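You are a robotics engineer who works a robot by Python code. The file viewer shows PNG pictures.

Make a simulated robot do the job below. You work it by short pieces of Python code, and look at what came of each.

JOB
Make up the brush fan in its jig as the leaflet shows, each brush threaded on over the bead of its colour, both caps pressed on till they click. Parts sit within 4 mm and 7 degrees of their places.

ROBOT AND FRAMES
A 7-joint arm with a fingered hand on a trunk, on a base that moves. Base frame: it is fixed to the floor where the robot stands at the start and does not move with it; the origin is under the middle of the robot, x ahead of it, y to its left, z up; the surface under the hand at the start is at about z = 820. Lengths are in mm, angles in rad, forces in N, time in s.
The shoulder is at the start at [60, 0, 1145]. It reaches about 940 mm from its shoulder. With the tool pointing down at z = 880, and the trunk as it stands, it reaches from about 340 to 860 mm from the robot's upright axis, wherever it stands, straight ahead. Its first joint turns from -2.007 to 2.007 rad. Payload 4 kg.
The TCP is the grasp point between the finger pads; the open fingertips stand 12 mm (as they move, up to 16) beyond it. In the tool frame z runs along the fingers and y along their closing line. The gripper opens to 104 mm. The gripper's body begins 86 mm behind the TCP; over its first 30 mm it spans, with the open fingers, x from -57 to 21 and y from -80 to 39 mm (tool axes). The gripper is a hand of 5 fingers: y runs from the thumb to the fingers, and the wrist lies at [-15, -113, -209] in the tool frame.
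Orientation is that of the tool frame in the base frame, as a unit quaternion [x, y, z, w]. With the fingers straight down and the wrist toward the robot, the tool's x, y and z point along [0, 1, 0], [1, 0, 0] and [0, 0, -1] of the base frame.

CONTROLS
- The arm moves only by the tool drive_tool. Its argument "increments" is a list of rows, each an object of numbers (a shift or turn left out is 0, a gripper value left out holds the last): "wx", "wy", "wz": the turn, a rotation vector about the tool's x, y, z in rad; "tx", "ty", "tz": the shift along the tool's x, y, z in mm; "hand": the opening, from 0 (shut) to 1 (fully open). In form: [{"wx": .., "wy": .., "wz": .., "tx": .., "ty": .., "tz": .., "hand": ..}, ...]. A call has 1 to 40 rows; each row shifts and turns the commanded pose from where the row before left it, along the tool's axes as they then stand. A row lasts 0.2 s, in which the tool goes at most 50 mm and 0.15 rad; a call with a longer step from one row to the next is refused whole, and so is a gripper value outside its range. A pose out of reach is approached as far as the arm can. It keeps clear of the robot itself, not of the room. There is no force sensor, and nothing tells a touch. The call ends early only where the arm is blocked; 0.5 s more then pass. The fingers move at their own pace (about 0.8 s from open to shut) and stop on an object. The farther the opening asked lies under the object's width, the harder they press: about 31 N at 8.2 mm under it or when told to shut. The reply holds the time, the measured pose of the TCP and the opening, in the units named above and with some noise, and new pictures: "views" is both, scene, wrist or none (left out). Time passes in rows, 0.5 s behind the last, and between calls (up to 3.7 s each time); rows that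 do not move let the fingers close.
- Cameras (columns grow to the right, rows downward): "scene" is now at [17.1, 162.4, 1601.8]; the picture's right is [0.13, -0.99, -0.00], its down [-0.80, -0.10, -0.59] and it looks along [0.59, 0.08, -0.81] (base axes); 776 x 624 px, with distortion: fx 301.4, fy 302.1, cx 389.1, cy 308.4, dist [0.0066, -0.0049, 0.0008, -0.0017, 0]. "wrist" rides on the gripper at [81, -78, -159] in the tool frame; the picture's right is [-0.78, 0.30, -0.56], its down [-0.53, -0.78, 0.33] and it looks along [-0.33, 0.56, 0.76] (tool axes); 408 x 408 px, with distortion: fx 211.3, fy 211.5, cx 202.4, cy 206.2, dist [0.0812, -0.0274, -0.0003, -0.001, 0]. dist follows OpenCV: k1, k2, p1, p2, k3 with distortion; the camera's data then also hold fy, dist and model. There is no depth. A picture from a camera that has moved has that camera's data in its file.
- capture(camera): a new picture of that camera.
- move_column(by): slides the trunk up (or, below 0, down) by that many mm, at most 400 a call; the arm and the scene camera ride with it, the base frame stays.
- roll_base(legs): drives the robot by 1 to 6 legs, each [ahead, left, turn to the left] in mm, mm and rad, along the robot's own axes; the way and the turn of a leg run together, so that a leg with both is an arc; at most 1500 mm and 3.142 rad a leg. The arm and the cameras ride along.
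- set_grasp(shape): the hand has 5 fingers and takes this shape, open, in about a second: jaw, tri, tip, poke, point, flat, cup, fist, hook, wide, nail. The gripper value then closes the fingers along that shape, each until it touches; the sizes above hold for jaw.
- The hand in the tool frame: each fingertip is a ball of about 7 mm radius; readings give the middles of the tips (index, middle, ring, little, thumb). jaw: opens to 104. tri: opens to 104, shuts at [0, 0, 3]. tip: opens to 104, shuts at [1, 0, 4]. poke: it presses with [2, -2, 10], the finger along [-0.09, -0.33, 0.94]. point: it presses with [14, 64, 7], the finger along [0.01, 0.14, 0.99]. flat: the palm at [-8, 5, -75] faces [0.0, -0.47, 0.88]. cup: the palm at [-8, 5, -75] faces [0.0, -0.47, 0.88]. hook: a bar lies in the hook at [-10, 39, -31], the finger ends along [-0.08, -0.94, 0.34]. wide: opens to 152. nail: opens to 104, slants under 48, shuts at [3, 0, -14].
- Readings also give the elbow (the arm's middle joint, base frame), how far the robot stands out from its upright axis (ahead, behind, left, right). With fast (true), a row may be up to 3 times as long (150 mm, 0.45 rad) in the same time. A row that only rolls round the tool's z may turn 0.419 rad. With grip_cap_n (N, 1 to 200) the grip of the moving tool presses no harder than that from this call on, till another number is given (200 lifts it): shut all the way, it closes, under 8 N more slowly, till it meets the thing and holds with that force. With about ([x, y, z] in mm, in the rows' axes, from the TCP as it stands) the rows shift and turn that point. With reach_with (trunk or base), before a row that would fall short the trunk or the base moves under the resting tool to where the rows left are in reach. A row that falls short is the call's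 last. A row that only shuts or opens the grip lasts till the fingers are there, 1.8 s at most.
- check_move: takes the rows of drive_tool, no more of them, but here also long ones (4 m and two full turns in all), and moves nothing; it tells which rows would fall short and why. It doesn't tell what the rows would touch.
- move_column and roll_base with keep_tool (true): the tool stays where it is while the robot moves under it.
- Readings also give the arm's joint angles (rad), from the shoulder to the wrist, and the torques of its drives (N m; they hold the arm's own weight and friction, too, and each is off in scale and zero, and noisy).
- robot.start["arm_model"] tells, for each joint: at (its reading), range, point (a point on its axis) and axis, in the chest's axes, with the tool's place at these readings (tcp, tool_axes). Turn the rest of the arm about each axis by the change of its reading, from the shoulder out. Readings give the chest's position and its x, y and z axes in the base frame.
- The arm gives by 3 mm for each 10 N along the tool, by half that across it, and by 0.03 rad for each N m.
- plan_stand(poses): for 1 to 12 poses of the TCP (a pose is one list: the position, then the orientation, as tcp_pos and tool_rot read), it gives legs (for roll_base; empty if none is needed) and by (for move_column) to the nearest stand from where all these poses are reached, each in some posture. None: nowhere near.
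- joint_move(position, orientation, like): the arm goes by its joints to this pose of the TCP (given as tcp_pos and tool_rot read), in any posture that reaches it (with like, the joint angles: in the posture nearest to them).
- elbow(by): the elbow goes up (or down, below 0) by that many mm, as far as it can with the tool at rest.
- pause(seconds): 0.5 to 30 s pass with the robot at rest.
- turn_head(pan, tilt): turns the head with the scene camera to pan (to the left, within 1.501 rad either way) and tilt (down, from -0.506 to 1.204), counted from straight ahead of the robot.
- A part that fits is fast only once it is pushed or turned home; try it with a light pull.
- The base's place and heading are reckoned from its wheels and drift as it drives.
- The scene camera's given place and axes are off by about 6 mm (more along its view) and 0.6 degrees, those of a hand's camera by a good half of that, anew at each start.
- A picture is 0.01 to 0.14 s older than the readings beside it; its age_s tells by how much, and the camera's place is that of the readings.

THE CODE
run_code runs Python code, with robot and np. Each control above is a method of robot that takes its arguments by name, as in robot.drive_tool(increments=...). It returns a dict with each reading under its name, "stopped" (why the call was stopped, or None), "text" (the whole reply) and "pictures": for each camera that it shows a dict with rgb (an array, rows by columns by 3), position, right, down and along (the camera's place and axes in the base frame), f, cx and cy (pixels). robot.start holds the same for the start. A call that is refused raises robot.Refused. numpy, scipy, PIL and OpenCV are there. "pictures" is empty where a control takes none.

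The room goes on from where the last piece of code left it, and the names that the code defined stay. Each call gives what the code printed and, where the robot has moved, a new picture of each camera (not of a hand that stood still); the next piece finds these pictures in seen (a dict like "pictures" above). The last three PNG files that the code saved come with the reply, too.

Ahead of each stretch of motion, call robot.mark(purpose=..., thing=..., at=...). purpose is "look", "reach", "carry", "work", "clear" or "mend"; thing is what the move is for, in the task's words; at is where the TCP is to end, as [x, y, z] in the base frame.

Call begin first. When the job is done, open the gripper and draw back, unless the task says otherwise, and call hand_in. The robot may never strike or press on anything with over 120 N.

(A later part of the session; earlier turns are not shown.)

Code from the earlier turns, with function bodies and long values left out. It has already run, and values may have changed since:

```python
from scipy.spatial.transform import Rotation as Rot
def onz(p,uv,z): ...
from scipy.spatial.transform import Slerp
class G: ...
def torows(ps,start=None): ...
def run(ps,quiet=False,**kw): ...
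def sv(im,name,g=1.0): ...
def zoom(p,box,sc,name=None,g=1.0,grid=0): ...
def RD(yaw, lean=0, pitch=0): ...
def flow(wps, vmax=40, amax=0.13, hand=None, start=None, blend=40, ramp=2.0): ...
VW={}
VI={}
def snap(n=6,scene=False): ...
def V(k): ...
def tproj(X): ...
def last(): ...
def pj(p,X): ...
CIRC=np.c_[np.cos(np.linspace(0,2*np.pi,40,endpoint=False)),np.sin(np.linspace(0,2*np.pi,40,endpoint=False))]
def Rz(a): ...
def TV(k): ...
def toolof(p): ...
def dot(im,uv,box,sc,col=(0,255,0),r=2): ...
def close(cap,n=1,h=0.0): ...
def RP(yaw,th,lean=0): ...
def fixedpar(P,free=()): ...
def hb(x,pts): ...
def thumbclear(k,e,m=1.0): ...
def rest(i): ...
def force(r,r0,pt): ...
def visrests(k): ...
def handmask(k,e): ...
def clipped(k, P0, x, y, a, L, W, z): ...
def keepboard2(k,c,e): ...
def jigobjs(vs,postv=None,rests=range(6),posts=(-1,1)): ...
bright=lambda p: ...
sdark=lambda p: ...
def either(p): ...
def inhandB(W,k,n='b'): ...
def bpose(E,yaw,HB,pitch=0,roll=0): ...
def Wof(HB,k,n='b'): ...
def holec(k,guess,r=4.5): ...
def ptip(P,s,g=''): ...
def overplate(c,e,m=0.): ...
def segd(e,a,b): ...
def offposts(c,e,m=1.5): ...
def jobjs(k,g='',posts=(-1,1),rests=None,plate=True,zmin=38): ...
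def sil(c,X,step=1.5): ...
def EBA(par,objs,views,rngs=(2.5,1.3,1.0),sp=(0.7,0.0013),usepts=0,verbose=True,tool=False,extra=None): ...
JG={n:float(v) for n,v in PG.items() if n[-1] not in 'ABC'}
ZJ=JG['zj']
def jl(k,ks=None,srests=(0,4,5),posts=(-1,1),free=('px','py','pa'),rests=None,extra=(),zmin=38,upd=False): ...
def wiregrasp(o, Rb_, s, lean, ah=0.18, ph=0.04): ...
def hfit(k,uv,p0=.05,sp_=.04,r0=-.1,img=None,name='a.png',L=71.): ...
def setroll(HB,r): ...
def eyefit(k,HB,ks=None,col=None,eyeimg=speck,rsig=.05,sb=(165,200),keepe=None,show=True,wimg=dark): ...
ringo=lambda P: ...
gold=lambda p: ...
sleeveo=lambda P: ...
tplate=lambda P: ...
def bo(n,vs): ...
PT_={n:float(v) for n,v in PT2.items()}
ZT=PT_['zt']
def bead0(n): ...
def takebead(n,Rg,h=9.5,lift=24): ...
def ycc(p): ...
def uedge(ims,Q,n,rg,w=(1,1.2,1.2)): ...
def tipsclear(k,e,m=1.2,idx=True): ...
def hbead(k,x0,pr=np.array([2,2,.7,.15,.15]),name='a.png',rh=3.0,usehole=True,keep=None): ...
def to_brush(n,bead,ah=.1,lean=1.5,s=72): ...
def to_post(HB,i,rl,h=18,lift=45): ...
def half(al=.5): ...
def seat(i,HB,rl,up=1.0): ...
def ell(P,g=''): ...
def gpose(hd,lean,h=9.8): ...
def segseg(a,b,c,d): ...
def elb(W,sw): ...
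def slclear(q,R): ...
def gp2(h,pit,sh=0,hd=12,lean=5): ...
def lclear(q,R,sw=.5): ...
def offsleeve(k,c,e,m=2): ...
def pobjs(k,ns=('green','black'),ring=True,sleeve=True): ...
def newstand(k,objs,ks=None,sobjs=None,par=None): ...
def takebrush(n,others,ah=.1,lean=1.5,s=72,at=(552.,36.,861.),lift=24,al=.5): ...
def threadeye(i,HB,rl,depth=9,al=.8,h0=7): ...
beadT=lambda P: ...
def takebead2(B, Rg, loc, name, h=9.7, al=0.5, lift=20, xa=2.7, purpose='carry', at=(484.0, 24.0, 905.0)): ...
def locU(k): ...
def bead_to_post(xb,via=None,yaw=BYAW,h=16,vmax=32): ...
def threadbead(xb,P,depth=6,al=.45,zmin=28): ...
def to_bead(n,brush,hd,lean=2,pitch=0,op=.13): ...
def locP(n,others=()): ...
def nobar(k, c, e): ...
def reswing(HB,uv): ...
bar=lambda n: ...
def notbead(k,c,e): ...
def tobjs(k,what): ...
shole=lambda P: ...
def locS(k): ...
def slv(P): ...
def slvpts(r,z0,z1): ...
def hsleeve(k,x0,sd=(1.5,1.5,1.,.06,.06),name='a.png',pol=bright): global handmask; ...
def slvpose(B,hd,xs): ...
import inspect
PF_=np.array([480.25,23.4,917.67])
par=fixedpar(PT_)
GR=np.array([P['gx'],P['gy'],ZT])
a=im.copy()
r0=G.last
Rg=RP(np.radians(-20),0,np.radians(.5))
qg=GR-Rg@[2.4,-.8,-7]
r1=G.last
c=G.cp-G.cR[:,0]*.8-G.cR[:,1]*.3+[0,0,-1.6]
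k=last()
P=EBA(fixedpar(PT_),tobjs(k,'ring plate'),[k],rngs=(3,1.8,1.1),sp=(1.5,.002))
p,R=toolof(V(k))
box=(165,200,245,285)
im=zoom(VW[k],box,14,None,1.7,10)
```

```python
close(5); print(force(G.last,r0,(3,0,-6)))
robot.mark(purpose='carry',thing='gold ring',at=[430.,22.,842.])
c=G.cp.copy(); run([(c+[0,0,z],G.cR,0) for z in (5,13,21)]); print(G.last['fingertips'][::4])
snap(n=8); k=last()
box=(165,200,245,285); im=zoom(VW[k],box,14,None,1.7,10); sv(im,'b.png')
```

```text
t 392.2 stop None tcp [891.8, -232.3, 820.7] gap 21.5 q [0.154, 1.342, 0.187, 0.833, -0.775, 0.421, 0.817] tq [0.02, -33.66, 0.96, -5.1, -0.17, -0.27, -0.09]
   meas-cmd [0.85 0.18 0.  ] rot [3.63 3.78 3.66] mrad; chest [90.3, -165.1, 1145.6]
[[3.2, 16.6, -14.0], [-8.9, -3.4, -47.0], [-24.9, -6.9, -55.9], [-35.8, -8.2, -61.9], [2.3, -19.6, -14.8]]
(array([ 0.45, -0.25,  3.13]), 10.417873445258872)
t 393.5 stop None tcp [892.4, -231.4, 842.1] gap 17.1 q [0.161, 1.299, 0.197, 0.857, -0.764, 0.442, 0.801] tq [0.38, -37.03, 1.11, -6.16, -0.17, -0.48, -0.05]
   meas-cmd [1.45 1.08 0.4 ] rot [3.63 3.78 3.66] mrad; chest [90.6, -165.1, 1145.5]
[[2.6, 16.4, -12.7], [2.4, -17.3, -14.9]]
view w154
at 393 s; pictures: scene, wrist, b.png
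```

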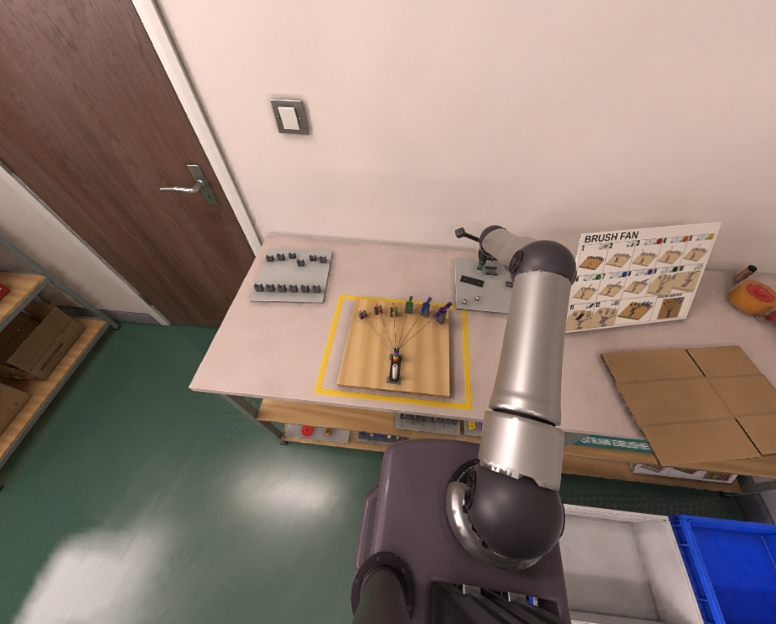

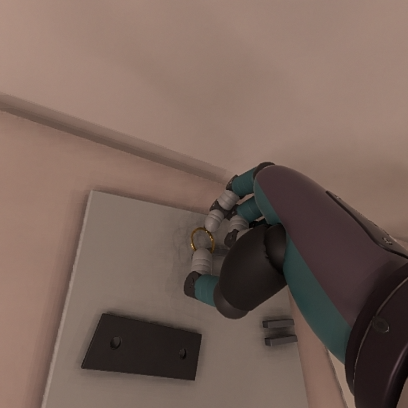

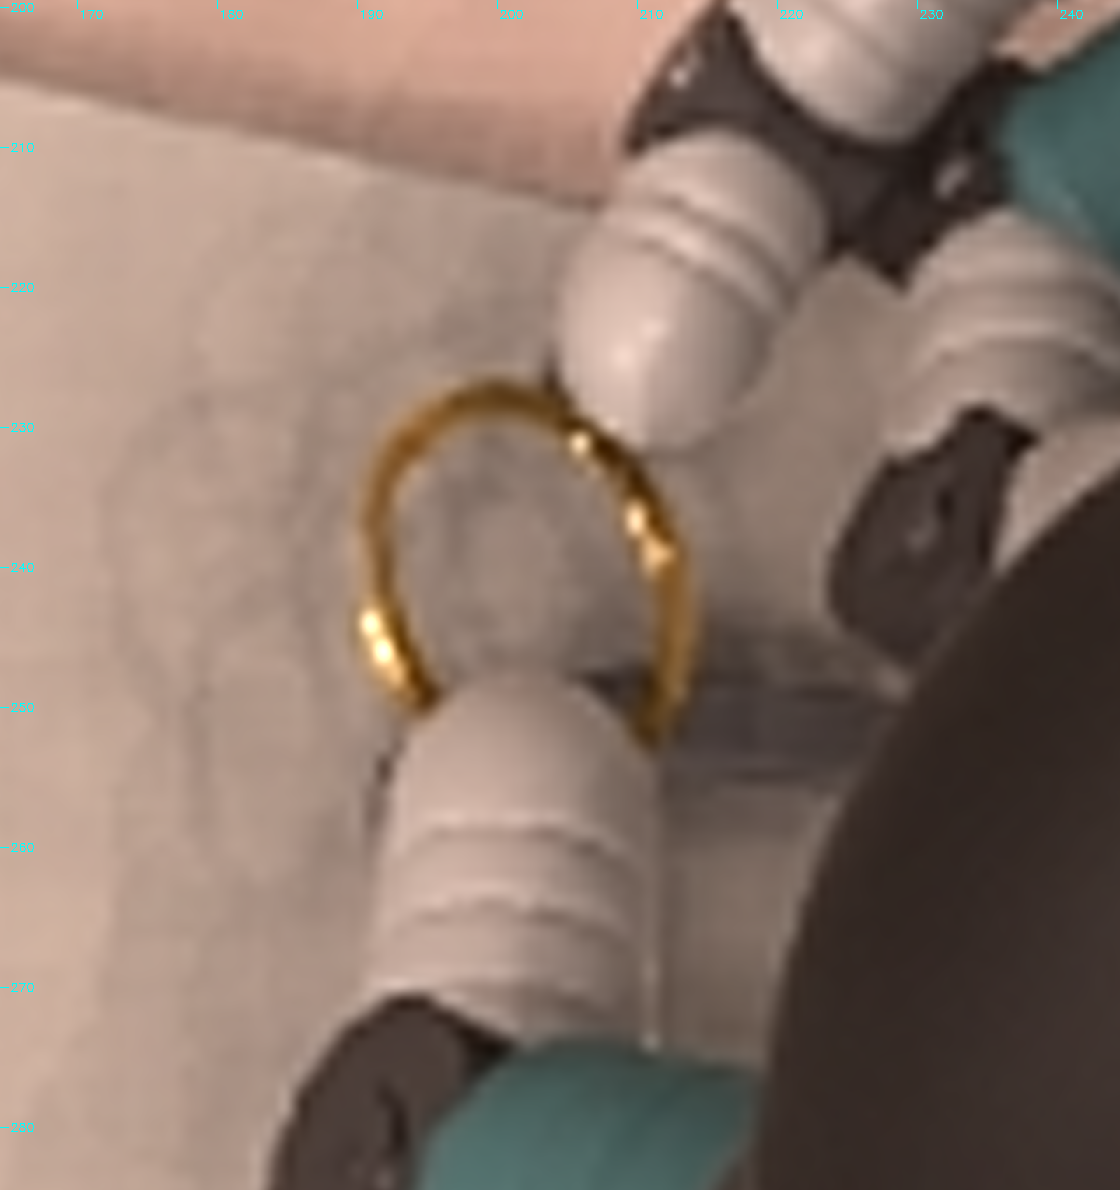

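```python
def hringo(P): return hb(np.array([P[n] for n in('x','y','z','th','le')]),np.c_[np.r_[CIRC,CIRC[:1]]*11.54,np.zeros(len(CIRC)+1)])
def hring(k,x0,sd=(2,2,1,.25,.1),name='a.png',f=gold,rngs=(3,1.8,1.2)):
    global handmask; hm=handmask; handmask=lambda k,e:thumbclear(k,e,1.)
    try: P=EBA({n:(v,s) for n,v,s in zip(('x','y','z','th','le'),x0,sd)},[(hringo,f,[k],None,'r',.35)],[k],rngs=rngs,tool=True)
    finally: handmask=hm
    box=(180,218,225,263); im=zoom(VW[k],box,18,None,1.6,5); a=im.copy(); dot(im,tproj(hringo(P)),box,18,r=2)
    for i,j,e,n,w in G.EE: dot(im,e,box,18,(0,0,255),2)
    sv(np.hstack([a,im]),name); x=np.array([P[n] for n in('x','y','z','th','le')]); print(x[:3],np.degrees(x[3:]),{a:round(float(b),3) for a,b in G.sd.items()}); return x
xr=hring(k,[2.5,-1,-8.3,0,0])
```

```text
{'x': 2.965, 'y': -0.741, 'z': -8.243, 'th': 0.057, 'le': 0.073} rms 0.38166401824909685
[ 2.97 -0.74 -8.24] [3.26 4.21] {'x': 0.31, 'y': 0.367, 'z': 0.611, 'th': 0.017, 'le': 0.019}
at 393 s; pictures: a.png
```

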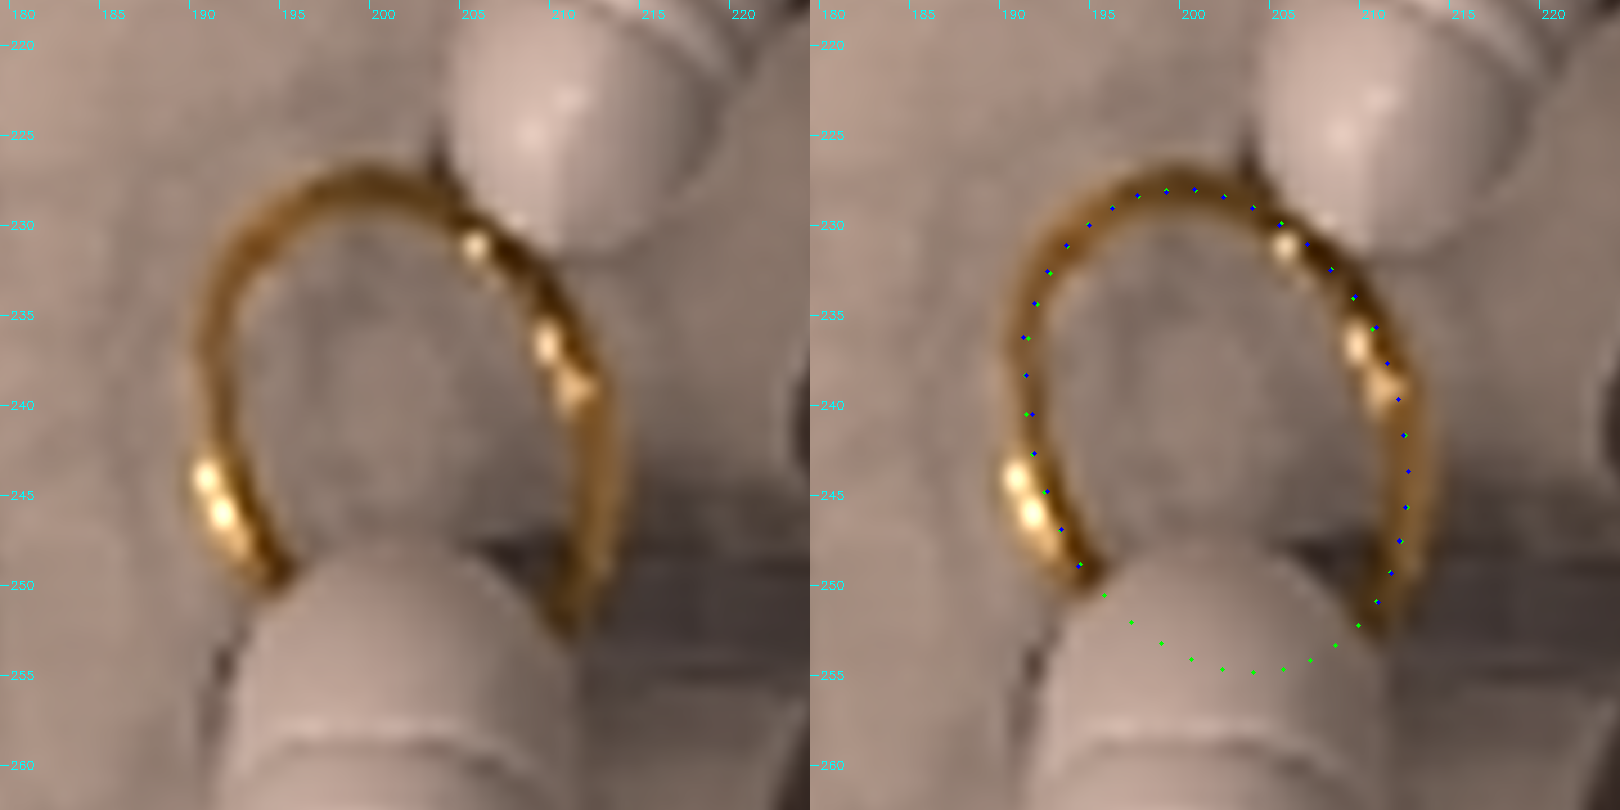

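```python
box=(180,140,330,300); im=zoom(VW[k],box,8,None,2.0,10)
for t,col in ((12,(255,0,0)),(16,(0,255,0)),(20,(0,0,255))):
    a=np.array([np.sin(np.radians(t)),0,-np.cos(np.radians(t))])
    pts=np.array([xr[:3]+a*s for s in (20,30,40,50,60,65,70,73)]); print(t,pts[-1],tproj(pts)[-3:].round(0).tolist())
    dot(im,tproj(pts),box,8,col,4)
sv(im,'b.png')
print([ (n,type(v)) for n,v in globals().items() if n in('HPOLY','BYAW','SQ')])
```

```text
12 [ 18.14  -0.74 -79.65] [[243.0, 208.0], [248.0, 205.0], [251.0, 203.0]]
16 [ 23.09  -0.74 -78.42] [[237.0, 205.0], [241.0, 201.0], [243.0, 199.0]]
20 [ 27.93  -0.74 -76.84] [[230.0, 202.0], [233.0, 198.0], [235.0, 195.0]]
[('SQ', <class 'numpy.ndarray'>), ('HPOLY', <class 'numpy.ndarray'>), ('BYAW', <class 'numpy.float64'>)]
at 393 s; pictures: b.png
```

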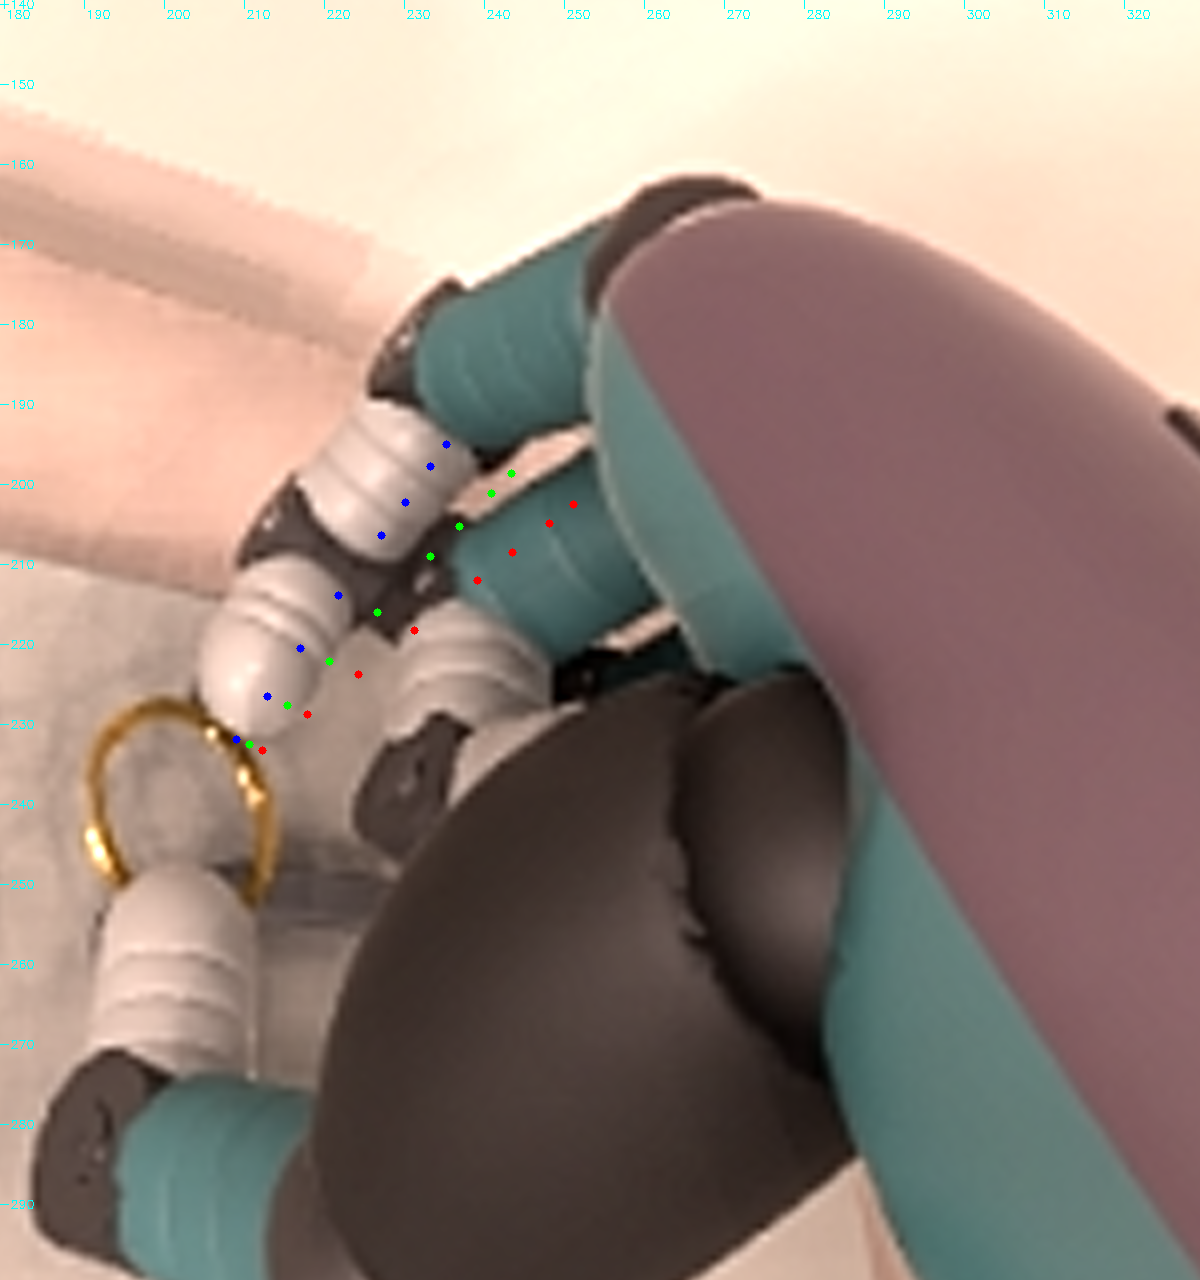

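```python
PN=np.array([430.3,21.6,917.67])
half(.6); Rq=RP(np.radians(-55),np.radians(-18),0); q=np.array([PN[0],PN[1],933.])-Rq@xr[:3]; p0=G.cp.copy(); R0_=G.cR.copy(); Rm=Slerp([0,1],Rot.from_matrix([R0_,Rq]))
ps=flow([(p0+[-20,10,50],R0_),(np.r_[p0[:2]+(q-p0)[:2]*.35,950],Rm(.3).as_matrix()),(q+np.r_[(p0-q)[:2]/np.linalg.norm((p0-q)[:2])*50,24],Rq),(q,Rq)],vmax=30,blend=28,ramp=3)
t=robot.check_move(increments=torows(ps+[(q-[0,0,84],Rq,0)]))['text']; print(q,t); assert t.startswith('every')
run(ps); snap(n=8,scene=True); k=last(); print(G.last['fingertips'][::4])
c=tproj(xr[:3])[0]; VI[k]['mask']=[(c,c,17)]
P=jl(k,rests=(0,1,2,3,4,5),posts=(),free=()); p,R=toolof(V(k)); print('ring',p+R@xr[:3])
box=(130,180,250,310); im=zoom(VW[k],box,10,None,1.4,10); dot(im,tproj(hringo(dict(zip(('x','y','z','th','le'),xr)))),box,10,r=2)
for z in (842.85,906.35): dot(im,pj(V(k),np.c_[CIRC*5.85,np.zeros(len(CIRC))]+[PN[0],PN[1],z]),box,10,(0,0,255),r=1)
dot(im,pj(V(k),[PF_,PN]),box,10,(255,0,0),3); sv(im,'b.png')
```

```text
[430.5   20.84 924.24] every row is in reach
fingertips at the last pose, as now bent (base frame): [[440.0, 8.0, 851.0], [409.0, 9.0, 888.0], [393.0, 2.0, 890.0], [382.0, -5.0, 892.0], [421.0, 34.0, 853.0]]
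t 399.3 stop None tcp [432.1, 21.0, 922.2] gap 0.0 q [-1.765, 0.742, -0.871, 2.318, -0.487, 0.37, 2.573] tq [0.49, -14.88, -2.33, -1.45, -0.27, 0.4, -0.03]
   meas-cmd [ 1.6   0.16 -2.04] rot [-6.14 -1.53  0.97] mrad; chest [89.3, -163.3, 1146.0]
view w155
[[5.1, 4.1, -14.3], [2.1, -6.7, -15.6]]
tcp [431.55  23.33 922.19] -cmd [ 1.05  2.5  -2.05] dv [ 0.55  0.57  0.39  0.16 -1.71 -1.01] {} rms 0.46 far post [480.19  23.67 917.67]
ring [431.31  24.15 930.94]
at 399 s; pictures: scene, wrist, b.png
```

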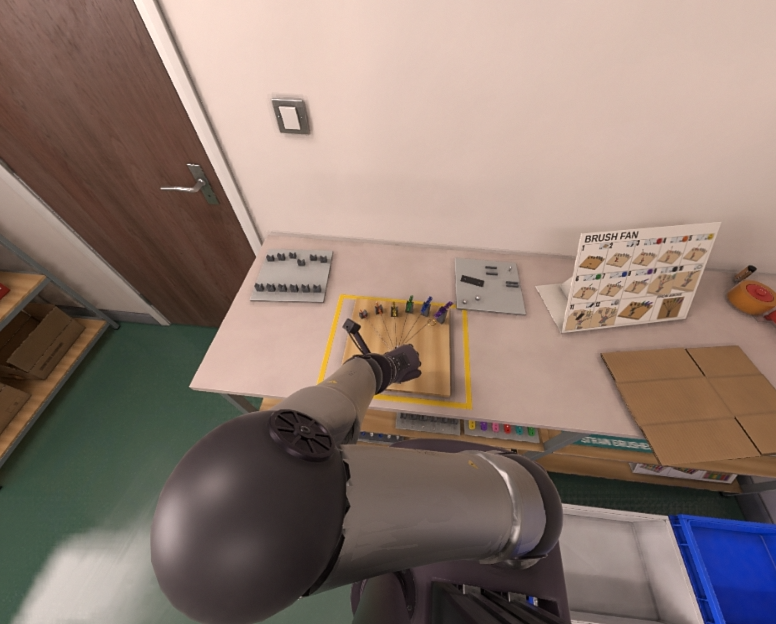

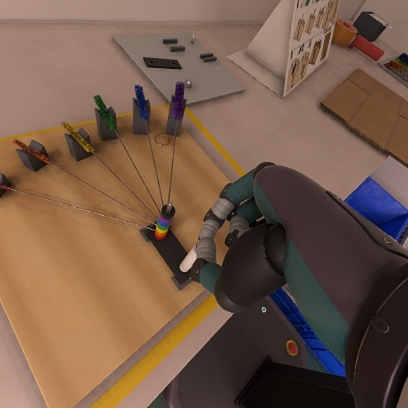

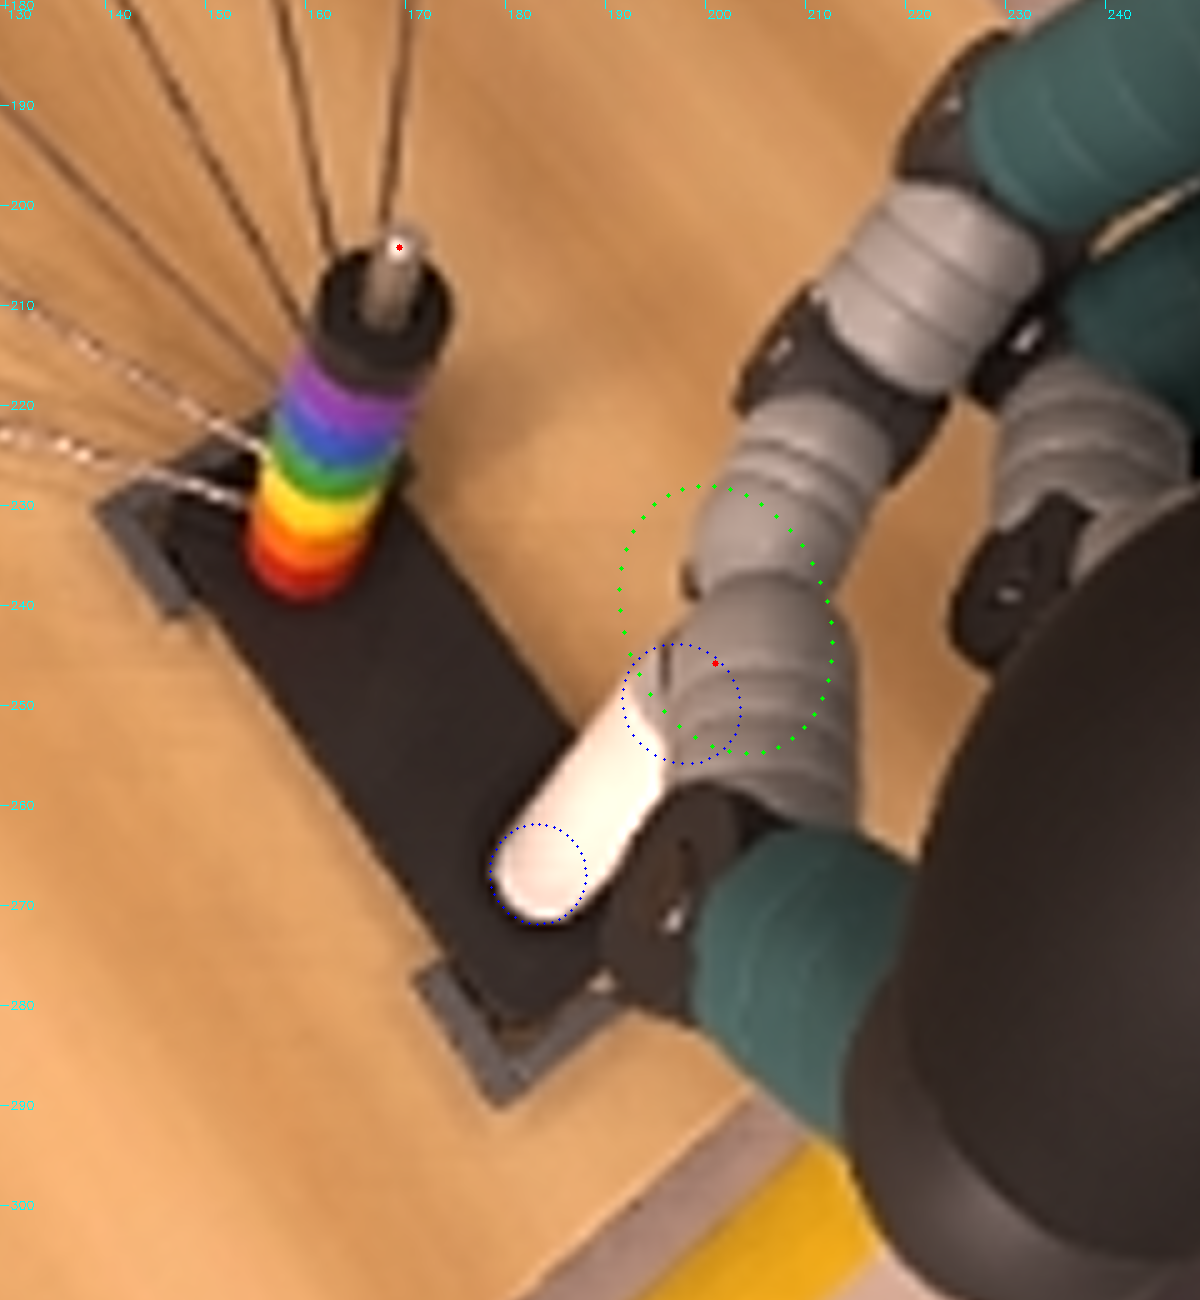

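```python
VI[k]['mask']=[]
box=(120,75,210,175); im=zoom(VW[k],box,13,None,1.3,10); sv(im,'a.png')
print(onz(V(k),[(162,139)],ZJ+1))
zoom(VW['s'+k[1:]],(385,290,465,360),16,'b.png',1.3,10)
```

```text
[619.96 -68.13 840.85]
at 399 s; pictures: a.png, b.png
```

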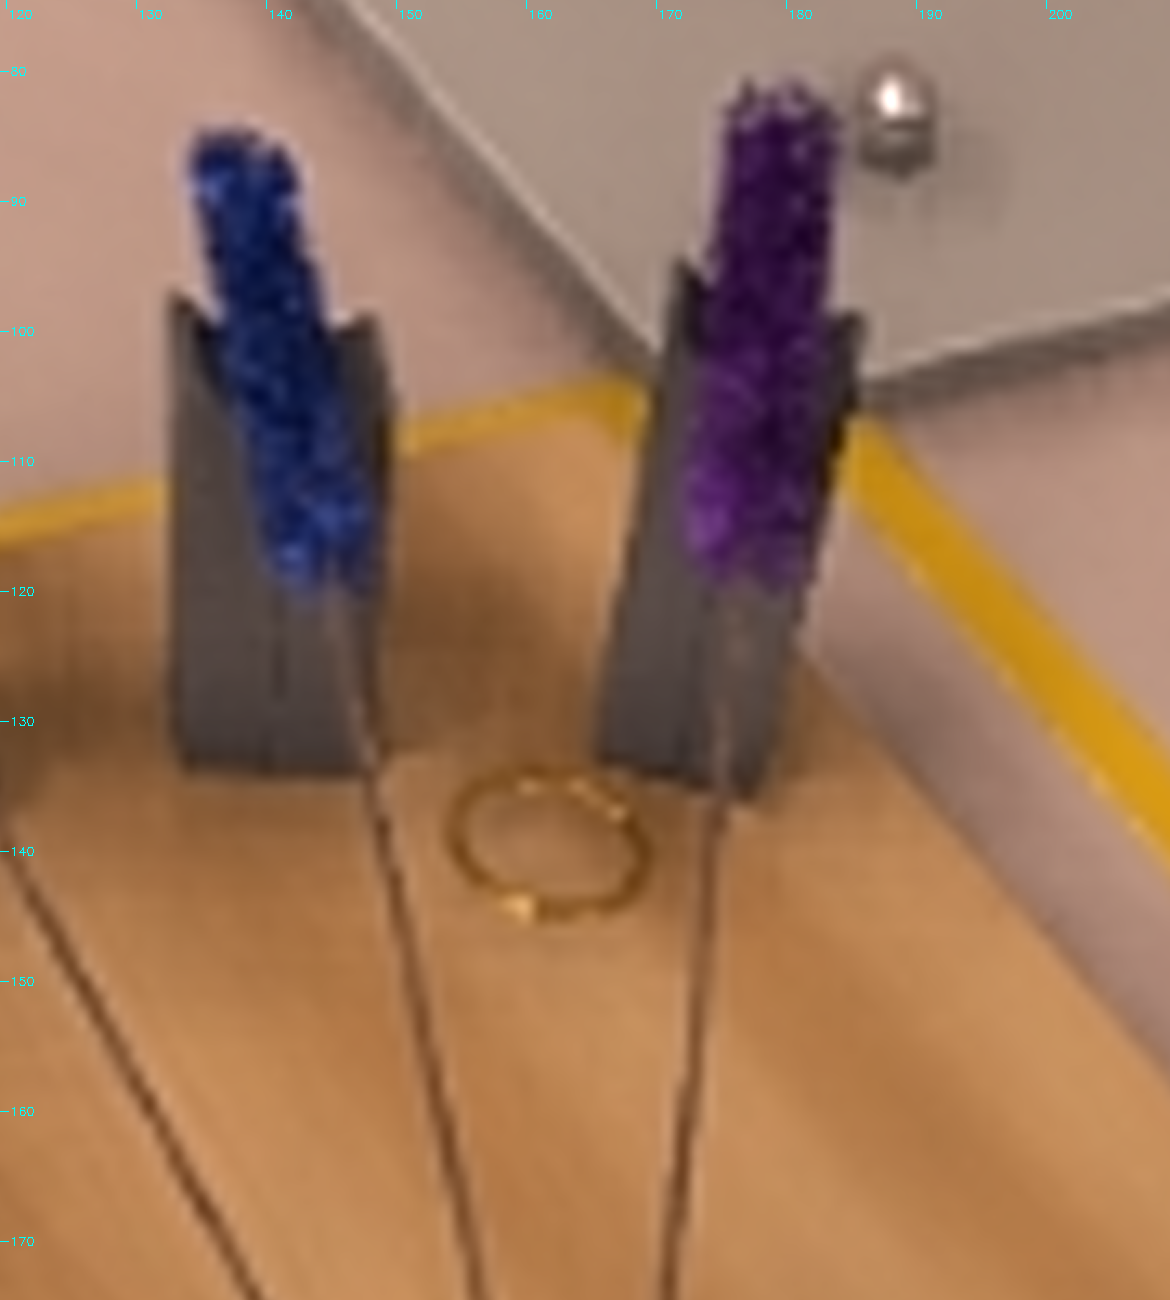

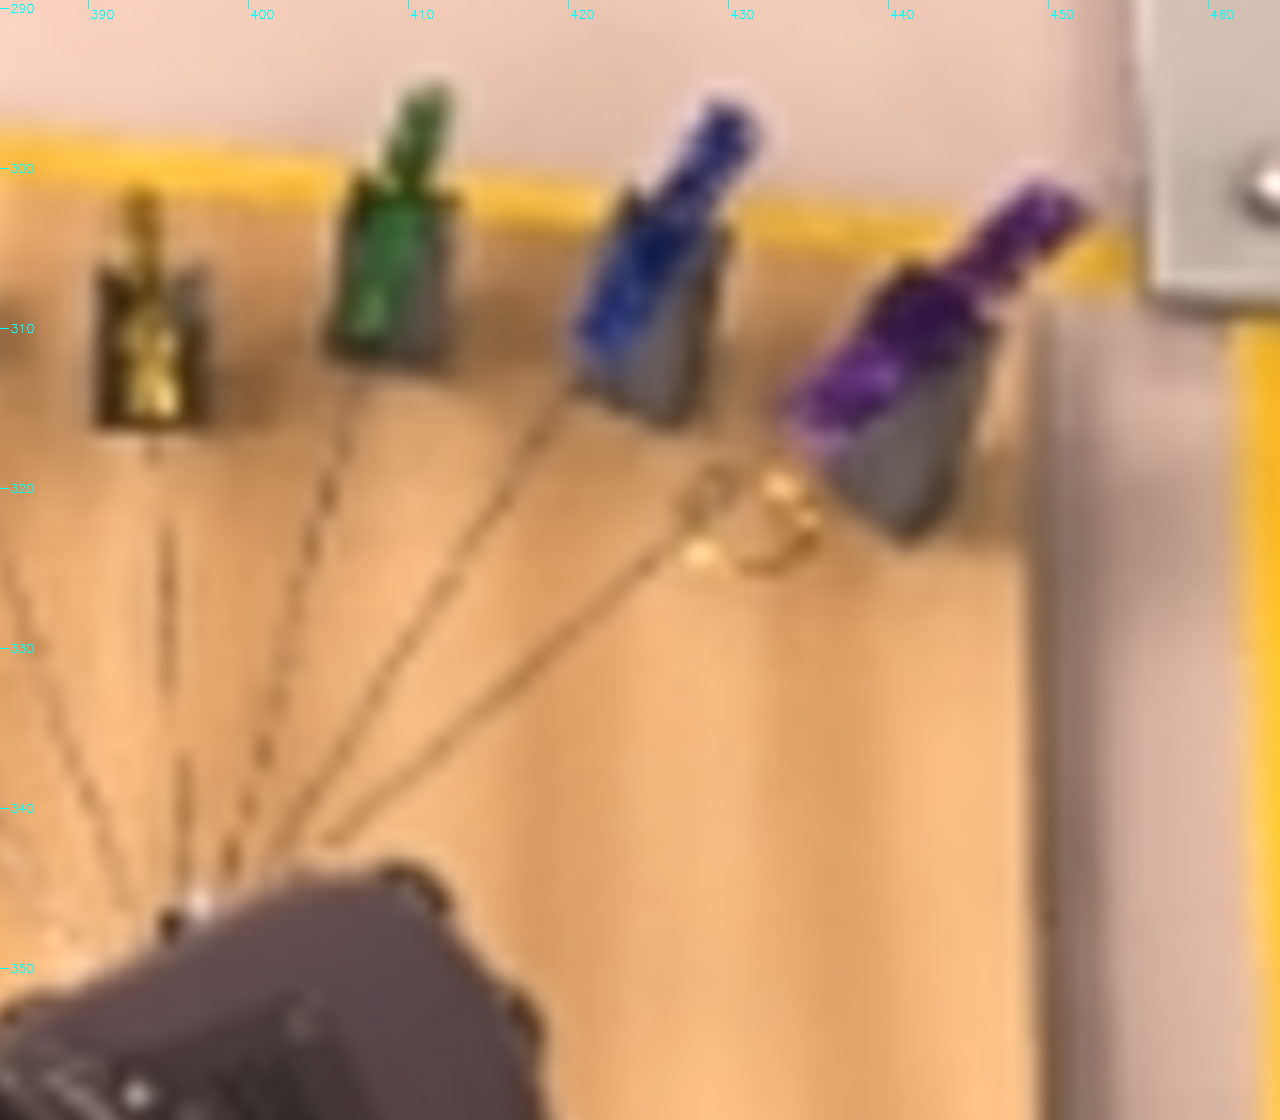

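```python
def tz(k,px,z):
    T=TV(k); return onz(T,px,z)
ims=[]
for kk,box in (('w153',(200,208,222,234)),('w154',(196,214,218,240)),('w155',(190,228,212,254))):
    ims.append(zoom(VW[kk],box,24,None,2.0,2)); print(kk,VI[kk]['r']['fingertips'][::4],tproj(np.array(VI[kk]['r']['fingertips'][::4])).round(1).tolist())
sv(np.hstack(ims),'a.png')
ims=[]
for kk,box in (('w153',(184,250,214,280)),('w143',(204,180,234,210))):
    ims.append(zoom(VW[kk],box,24,None,2.0,2)); print(kk,VI[kk]['r']['fingertips'][::4],tproj(np.array(VI[kk]['r']['fingertips'][::4])).round(1).tolist())
sv(np.hstack(ims),'b.png')
print(tz('w153',[(208,218),(209,221),(211,223),(191,262),(189.5,268),(207,258)],-7.5))
```

```text
w153 [[1.5, 23.6, -14.3], [1.2, -26.1, -14.5]] [[215.3, 216.8], [199.1, 269.6]]
w154 [[2.6, 16.4, -12.7], [2.4, -17.3, -14.9]] [[211.2, 223.3], [201.6, 258.2]]
w155 [[5.1, 4.1, -14.3], [2.1, -6.7, -15.6]] [[206.1, 233.3], [206.2, 246.1]]
w153 [[1.5, 23.6, -14.3], [1.2, -26.1, -14.5]] [[215.3, 216.8], [199.1, 269.6]]
w143 [[0.8, 54.6, 3.4], [0.1, -58.6, 2.2]] [[213.3, 198.1], [174.5, 315.7]]
[[  4.65  22.7   -7.5 ]
 [  2.69  20.55  -7.5 ]
 [  0.09  19.92  -7.5 ]
 [  6.41 -21.32  -7.5 ]
 [  5.94 -26.1   -7.5 ]
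 [ -6.52 -11.61  -7.5 ]]
at 399 s; pictures: a.png, b.png
```

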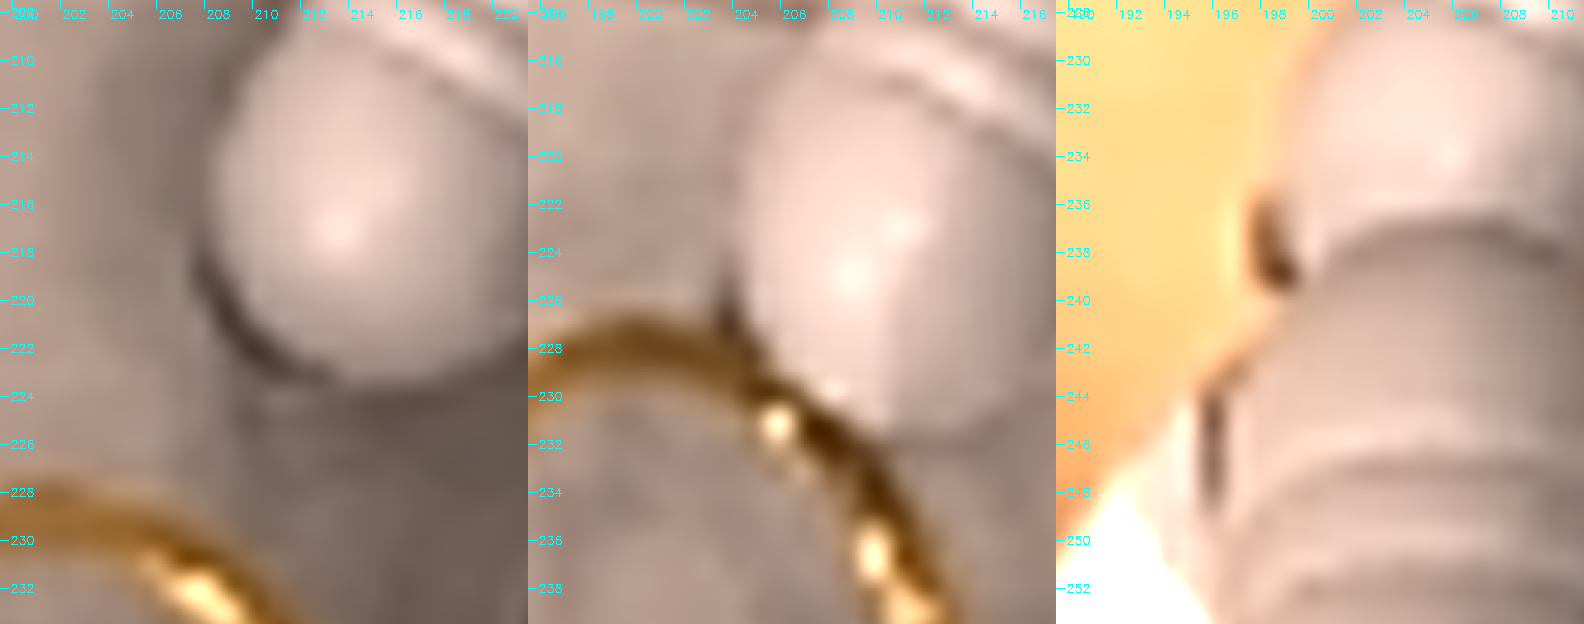

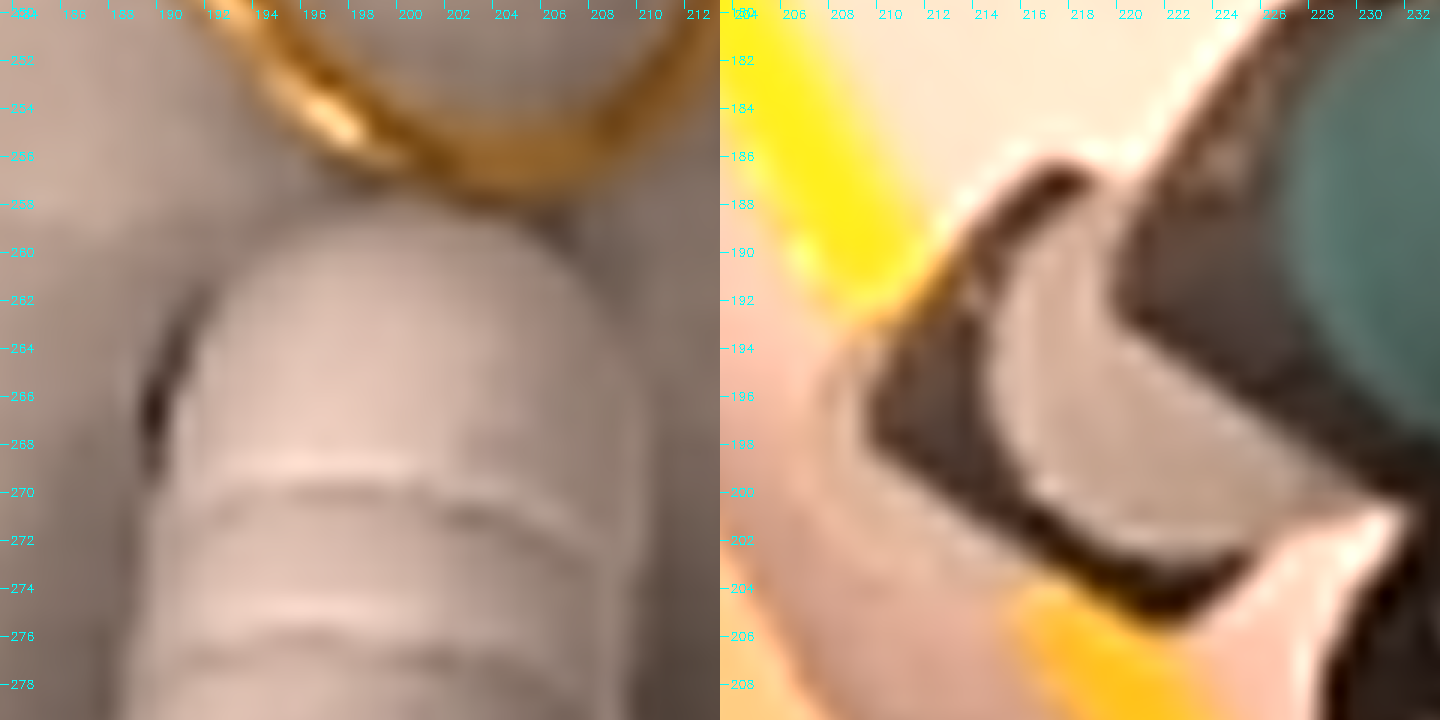

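```python
k='w155'; ks='s155'
par=fixedpar(JG); par.update({'gx':(620,3),'gy':(-68,3),'gR':(11.54,0),'gz':(1.1,0),'zt':(ZJ,0)})
sdk=lambda p:-p['rgbf'][...,2]
P=EBA(par,jobjs(k,posts=(),rests=(0,1,2,3,4,5))+[(ringo,sdk,[k],None,'r',.35)],[k],rngs=(2.5,1.5,1.1),sp=(.9,.0015))
GJ=np.array([P['gx'],P['gy'],ZJ])
box=(125,75,200,160); im=zoom(VW[k],box,14,None,1.3,10); dot(im,pj(V(k),ringo(P)),box,14,r=2)
BR={}
for i,(z,rad) in {4:(889.,6.),5:(898.6,7.)}.items():
    d=np.array([JG['r%dx'%i]-PF_[0],JG['r%dy'%i]-PF_[1],0]); L=np.linalg.norm(d); d/=L; BR[i]=(d,z,rad,L)
    dot(im,pj(V(k),np.array([[PF_[0],PF_[1],z]])+np.outer(np.arange(100,231,10),d)),box,14,(255,0,0),3)
sv(im,'a.png'); print(GJ,BR); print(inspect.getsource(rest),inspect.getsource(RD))
```

```text
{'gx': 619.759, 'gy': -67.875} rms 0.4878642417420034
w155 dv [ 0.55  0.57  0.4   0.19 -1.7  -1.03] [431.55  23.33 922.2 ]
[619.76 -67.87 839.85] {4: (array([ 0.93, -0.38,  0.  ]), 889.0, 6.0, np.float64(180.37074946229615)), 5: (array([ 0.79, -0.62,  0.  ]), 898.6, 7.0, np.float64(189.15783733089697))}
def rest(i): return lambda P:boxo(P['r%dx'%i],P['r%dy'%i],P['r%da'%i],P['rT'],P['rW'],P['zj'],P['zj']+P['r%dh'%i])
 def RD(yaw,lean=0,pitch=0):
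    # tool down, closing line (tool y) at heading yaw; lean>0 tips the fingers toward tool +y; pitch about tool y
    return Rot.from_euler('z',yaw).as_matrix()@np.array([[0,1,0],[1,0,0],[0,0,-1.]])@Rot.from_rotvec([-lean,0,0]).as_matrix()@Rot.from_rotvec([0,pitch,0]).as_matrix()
at 399 s; pictures: a.png
```

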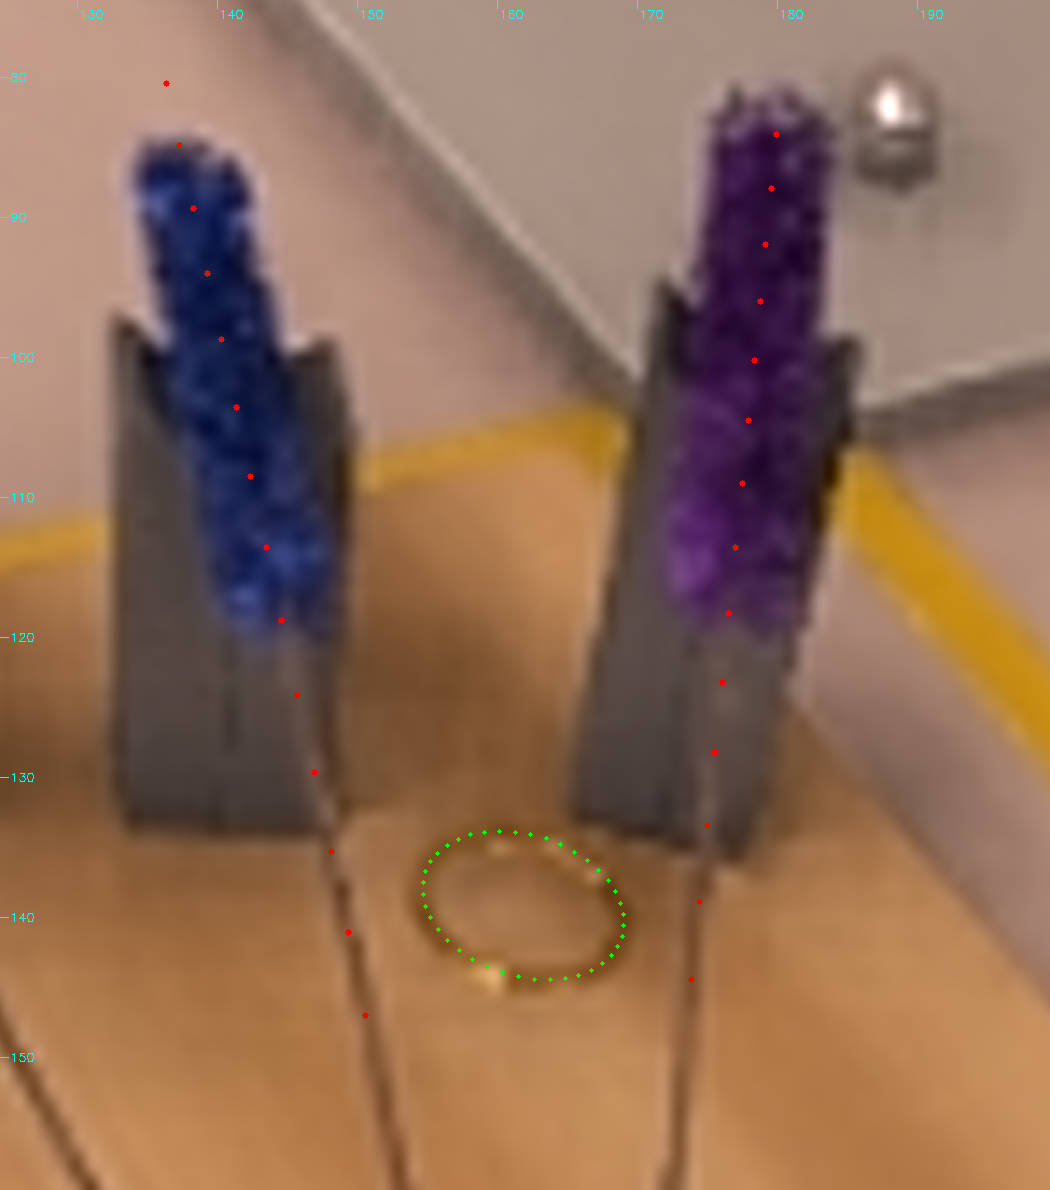

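```python
def chain(pts,n=5):
    pts=np.array(pts,float); return np.concatenate([np.linspace(a,b,n) for a,b in zip(pts[:-1],pts[1:])])
def handpoint():
    idx=chain([(14,63,0,6.5),(14,60.5,-17,7.5),(14,52.5,-42,9),(12,25.5,-78,13),(8,-20,-105,15)],7)
    oth=[chain(c) for c in ([(-7,27,-78,13),(-8,28,-33,9),(-9,2,-24,8),(-9,-4,-47,7)],[(-26,22,-80,13),(-26,24,-38,9),(-26,0,-32,8),(-25,-7,-55,7)],[(-45,15,-85,13),(-47,17,-50,9),(-43,-3,-45,8),(-36,-8,-62,7)],
        [(-6,-35,-95,22),(5,-30,-60,17),(12,-25,-32,11),(5,0,-20,8)],[(-40,10,-90,16),(-40,-45,-120,18),(-15,-113,-209,40)],[(20,-60,-130,15),(81,-78,-159,25)])]
    return idx,np.concatenate(oth)
def obst(X,skip=()):
    # clearance of spheres X (n,4) to brushes, rests, stack
    d={}
    for i,(z,rad,r0_,r1_) in {3:(880.,5,145,210),4:(889.,6.,148,218),5:(898.6,7.,150,230)}.items():
        u=np.array([JG['r%dx'%i]-PF_[0],JG['r%dy'%i]-PF_[1],0]); u/=np.linalg.norm(u); A=np.array([PF_[0],PF_[1],z]); s=(X[:,:3]-A)@u
        d['w%d'%i]=np.linalg.norm(X[:,:3]-A-np.outer(np.clip(s,0,r0_),u),axis=1)-.7-X[:,3]
        pr=np.linalg.norm(X[:,:3]-A-np.outer(s,u),axis=1); d['h%d'%i]=np.hypot(np.maximum(pr-rad,0),np.maximum(0,np.maximum(r0_-s,s-r1_)))-X[:,3]
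        Y=(X[:,:3]-[JG['r%dx'%i],JG['r%dy'%i],ZJ])@Rz(JG['r%da'%i]); q=np.maximum(0,np.c_[abs(Y[:,0])-7.1,abs(Y[:,1])-11.1,Y[:,2]-JG['r%dh'%i]]); d['r%d'%i]=np.linalg.norm(q,axis=1)-X[:,3]
    for n,Pp in (('far',PF_),('near',PN)): d[n]=np.hypot(np.maximum(0,np.linalg.norm(X[:,:2]-Pp[:2],axis=1)-7),np.maximum(0,X[:,2]-920))-X[:,3]
    return {n:float(v.min()) for n,v in d.items()}
def place(M,tipw,R,tip): return np.c_[(M[:,:3]-tip)@R.T+tipw,M[:,3]]
def clear_(a,tipw,H,tip):
    R=RP(np.radians(a[0]),np.radians(a[1]),np.radians(a[2])); I=place(H[0],tipw,R,tip); O=place(H[1],tipw,R,tip)
    d=obst(np.r_[I,O]); d['board']=float((O[:,2]-O[:,3]).min()-ZJ); return d
H=handpoint(); tip=np.array([14,63,0.]); tw=GJ+[-4.5,-2.5,6.5]
res=[]
for hd in range(-70,61,10):
    best=max(((min(clear_((hd,th,le),tw,H,tip).values()),th,le) for th in range(-60,11,5) for le in range(-30,26,5)))
    d=clear_((hd,)+best[1:],tw,H,tip); print(hd,np.round(best,1),{n:round(v) for n,v in d.items() if v<20})
```

```text
-70 [ -0.3 -45.  -30. ] {'w4': 1, 'w5': 0, 'h5': 9, 'r5': 12, 'board': 14}
-60 [  3. -35. -25.] {'w4': 5, 'w5': 4, 'h5': 3, 'r5': 11}
-50 [ -2.4 -40.   -5. ] {'w4': 8, 'w5': -2, 'h5': 7, 'r5': 12, 'board': 1}
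-40 [  4.7 -35.   -5. ] {'w4': 19, 'w5': 6, 'h5': 5, 'r5': 12, 'board': 7}
-30 [  7.2 -40.  -15. ] {'w5': 13, 'h5': 9, 'r5': 7, 'board': 9}
-20 [  6.9 -35.   -5. ] {'w5': 16, 'h5': 7, 'r5': 9, 'board': 7}
-10 [  5. -30.   0.] {'w5': 15, 'h5': 5, 'r5': 8, 'board': 6}
0 [  4.4 -30.    0. ] {'w5': 17, 'h5': 5, 'r5': 4, 'board': 6}
10 [  3.6 -25.    5. ] {'w5': 16, 'h5': 4, 'r5': 5, 'board': 5}
20 [  2.4 -20.   10. ] {'w5': 16, 'h5': 4, 'r5': 6, 'board': 2}
30 [  2. -20.  10.] {'w5': 19, 'h5': 3, 'r5': 2, 'board': 2}
40 [ 1.7  5.  15. ] {'w5': 9, 'h5': 2, 'r5': 12, 'board': 2}
50 [ 2.5 10.  15. ] {'w5': 10, 'h5': 3, 'r5': 12, 'board': 3}
60 [ 2.7 10.  15. ] {'w5': 12, 'h5': 3, 'r5': 11, 'board': 3}
at 399 s; pictures: none, as the robot has not moved
```

```python
A_=(-24,-37,-9); Rp=RP(*np.radians(A_)); GD=np.array([551.,-90.,ZJ])
st=np.array([548.,-96.,ZJ+40])
for f_ in (0,.25,.5,.75,1):
    t_=st+(tw+[0,0,4]-st)*[f_,f_,min(1,f_*1.5)]; d=clear_(A_,t_,H,tip); print(t_,{n:round(v) for n,v in d.items() if v<25})
q=st-Rp@tip; p0=G.cp.copy(); R0_=G.cR.copy(); Rm=Slerp([0,1],Rot.from_matrix([R0_,Rp])); print(q)
ps=flow([(p0+[2,-25,18],Rm(.1).as_matrix(),.3),(q+[-20,0,45],Rm(.8).as_matrix(),.3),(q,Rp,.3)],vmax=32,blend=20,ramp=2.5)
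print(robot.check_move(increments=torows(ps+[(tw-Rp@tip,Rp,.3)]))['text'])
print(q+Rp@[-15,-113,-209],q+Rp@[81,-78,-159])
```

```text
[548.   -96.   879.85] {}
[564.81 -89.59 868.79] {}
[581.63 -83.19 857.73] {'board': 19}
[598.44 -76.78 850.35] {'w5': 25, 'h5': 18, 'r5': 18, 'board': 12}
[615.26 -70.37 850.35] {'r4': 21, 'w5': 15, 'h5': 5, 'r5': 8, 'board': 12}
[485.4  -80.37 881.38]
every row is in reach
fingertips at the last pose, as now bent (base frame): [[557.0, -61.0, 859.0], [540.0, -94.0, 886.0], [530.0, -108.0, 882.0], [524.0, -119.0, 879.0], [546.0, -59.0, 860.0]]
[ 349.98 -170.87 1055.  ] [ 427.53  -88.53 1067.15]
at 399 s; pictures: scene, wrist
```

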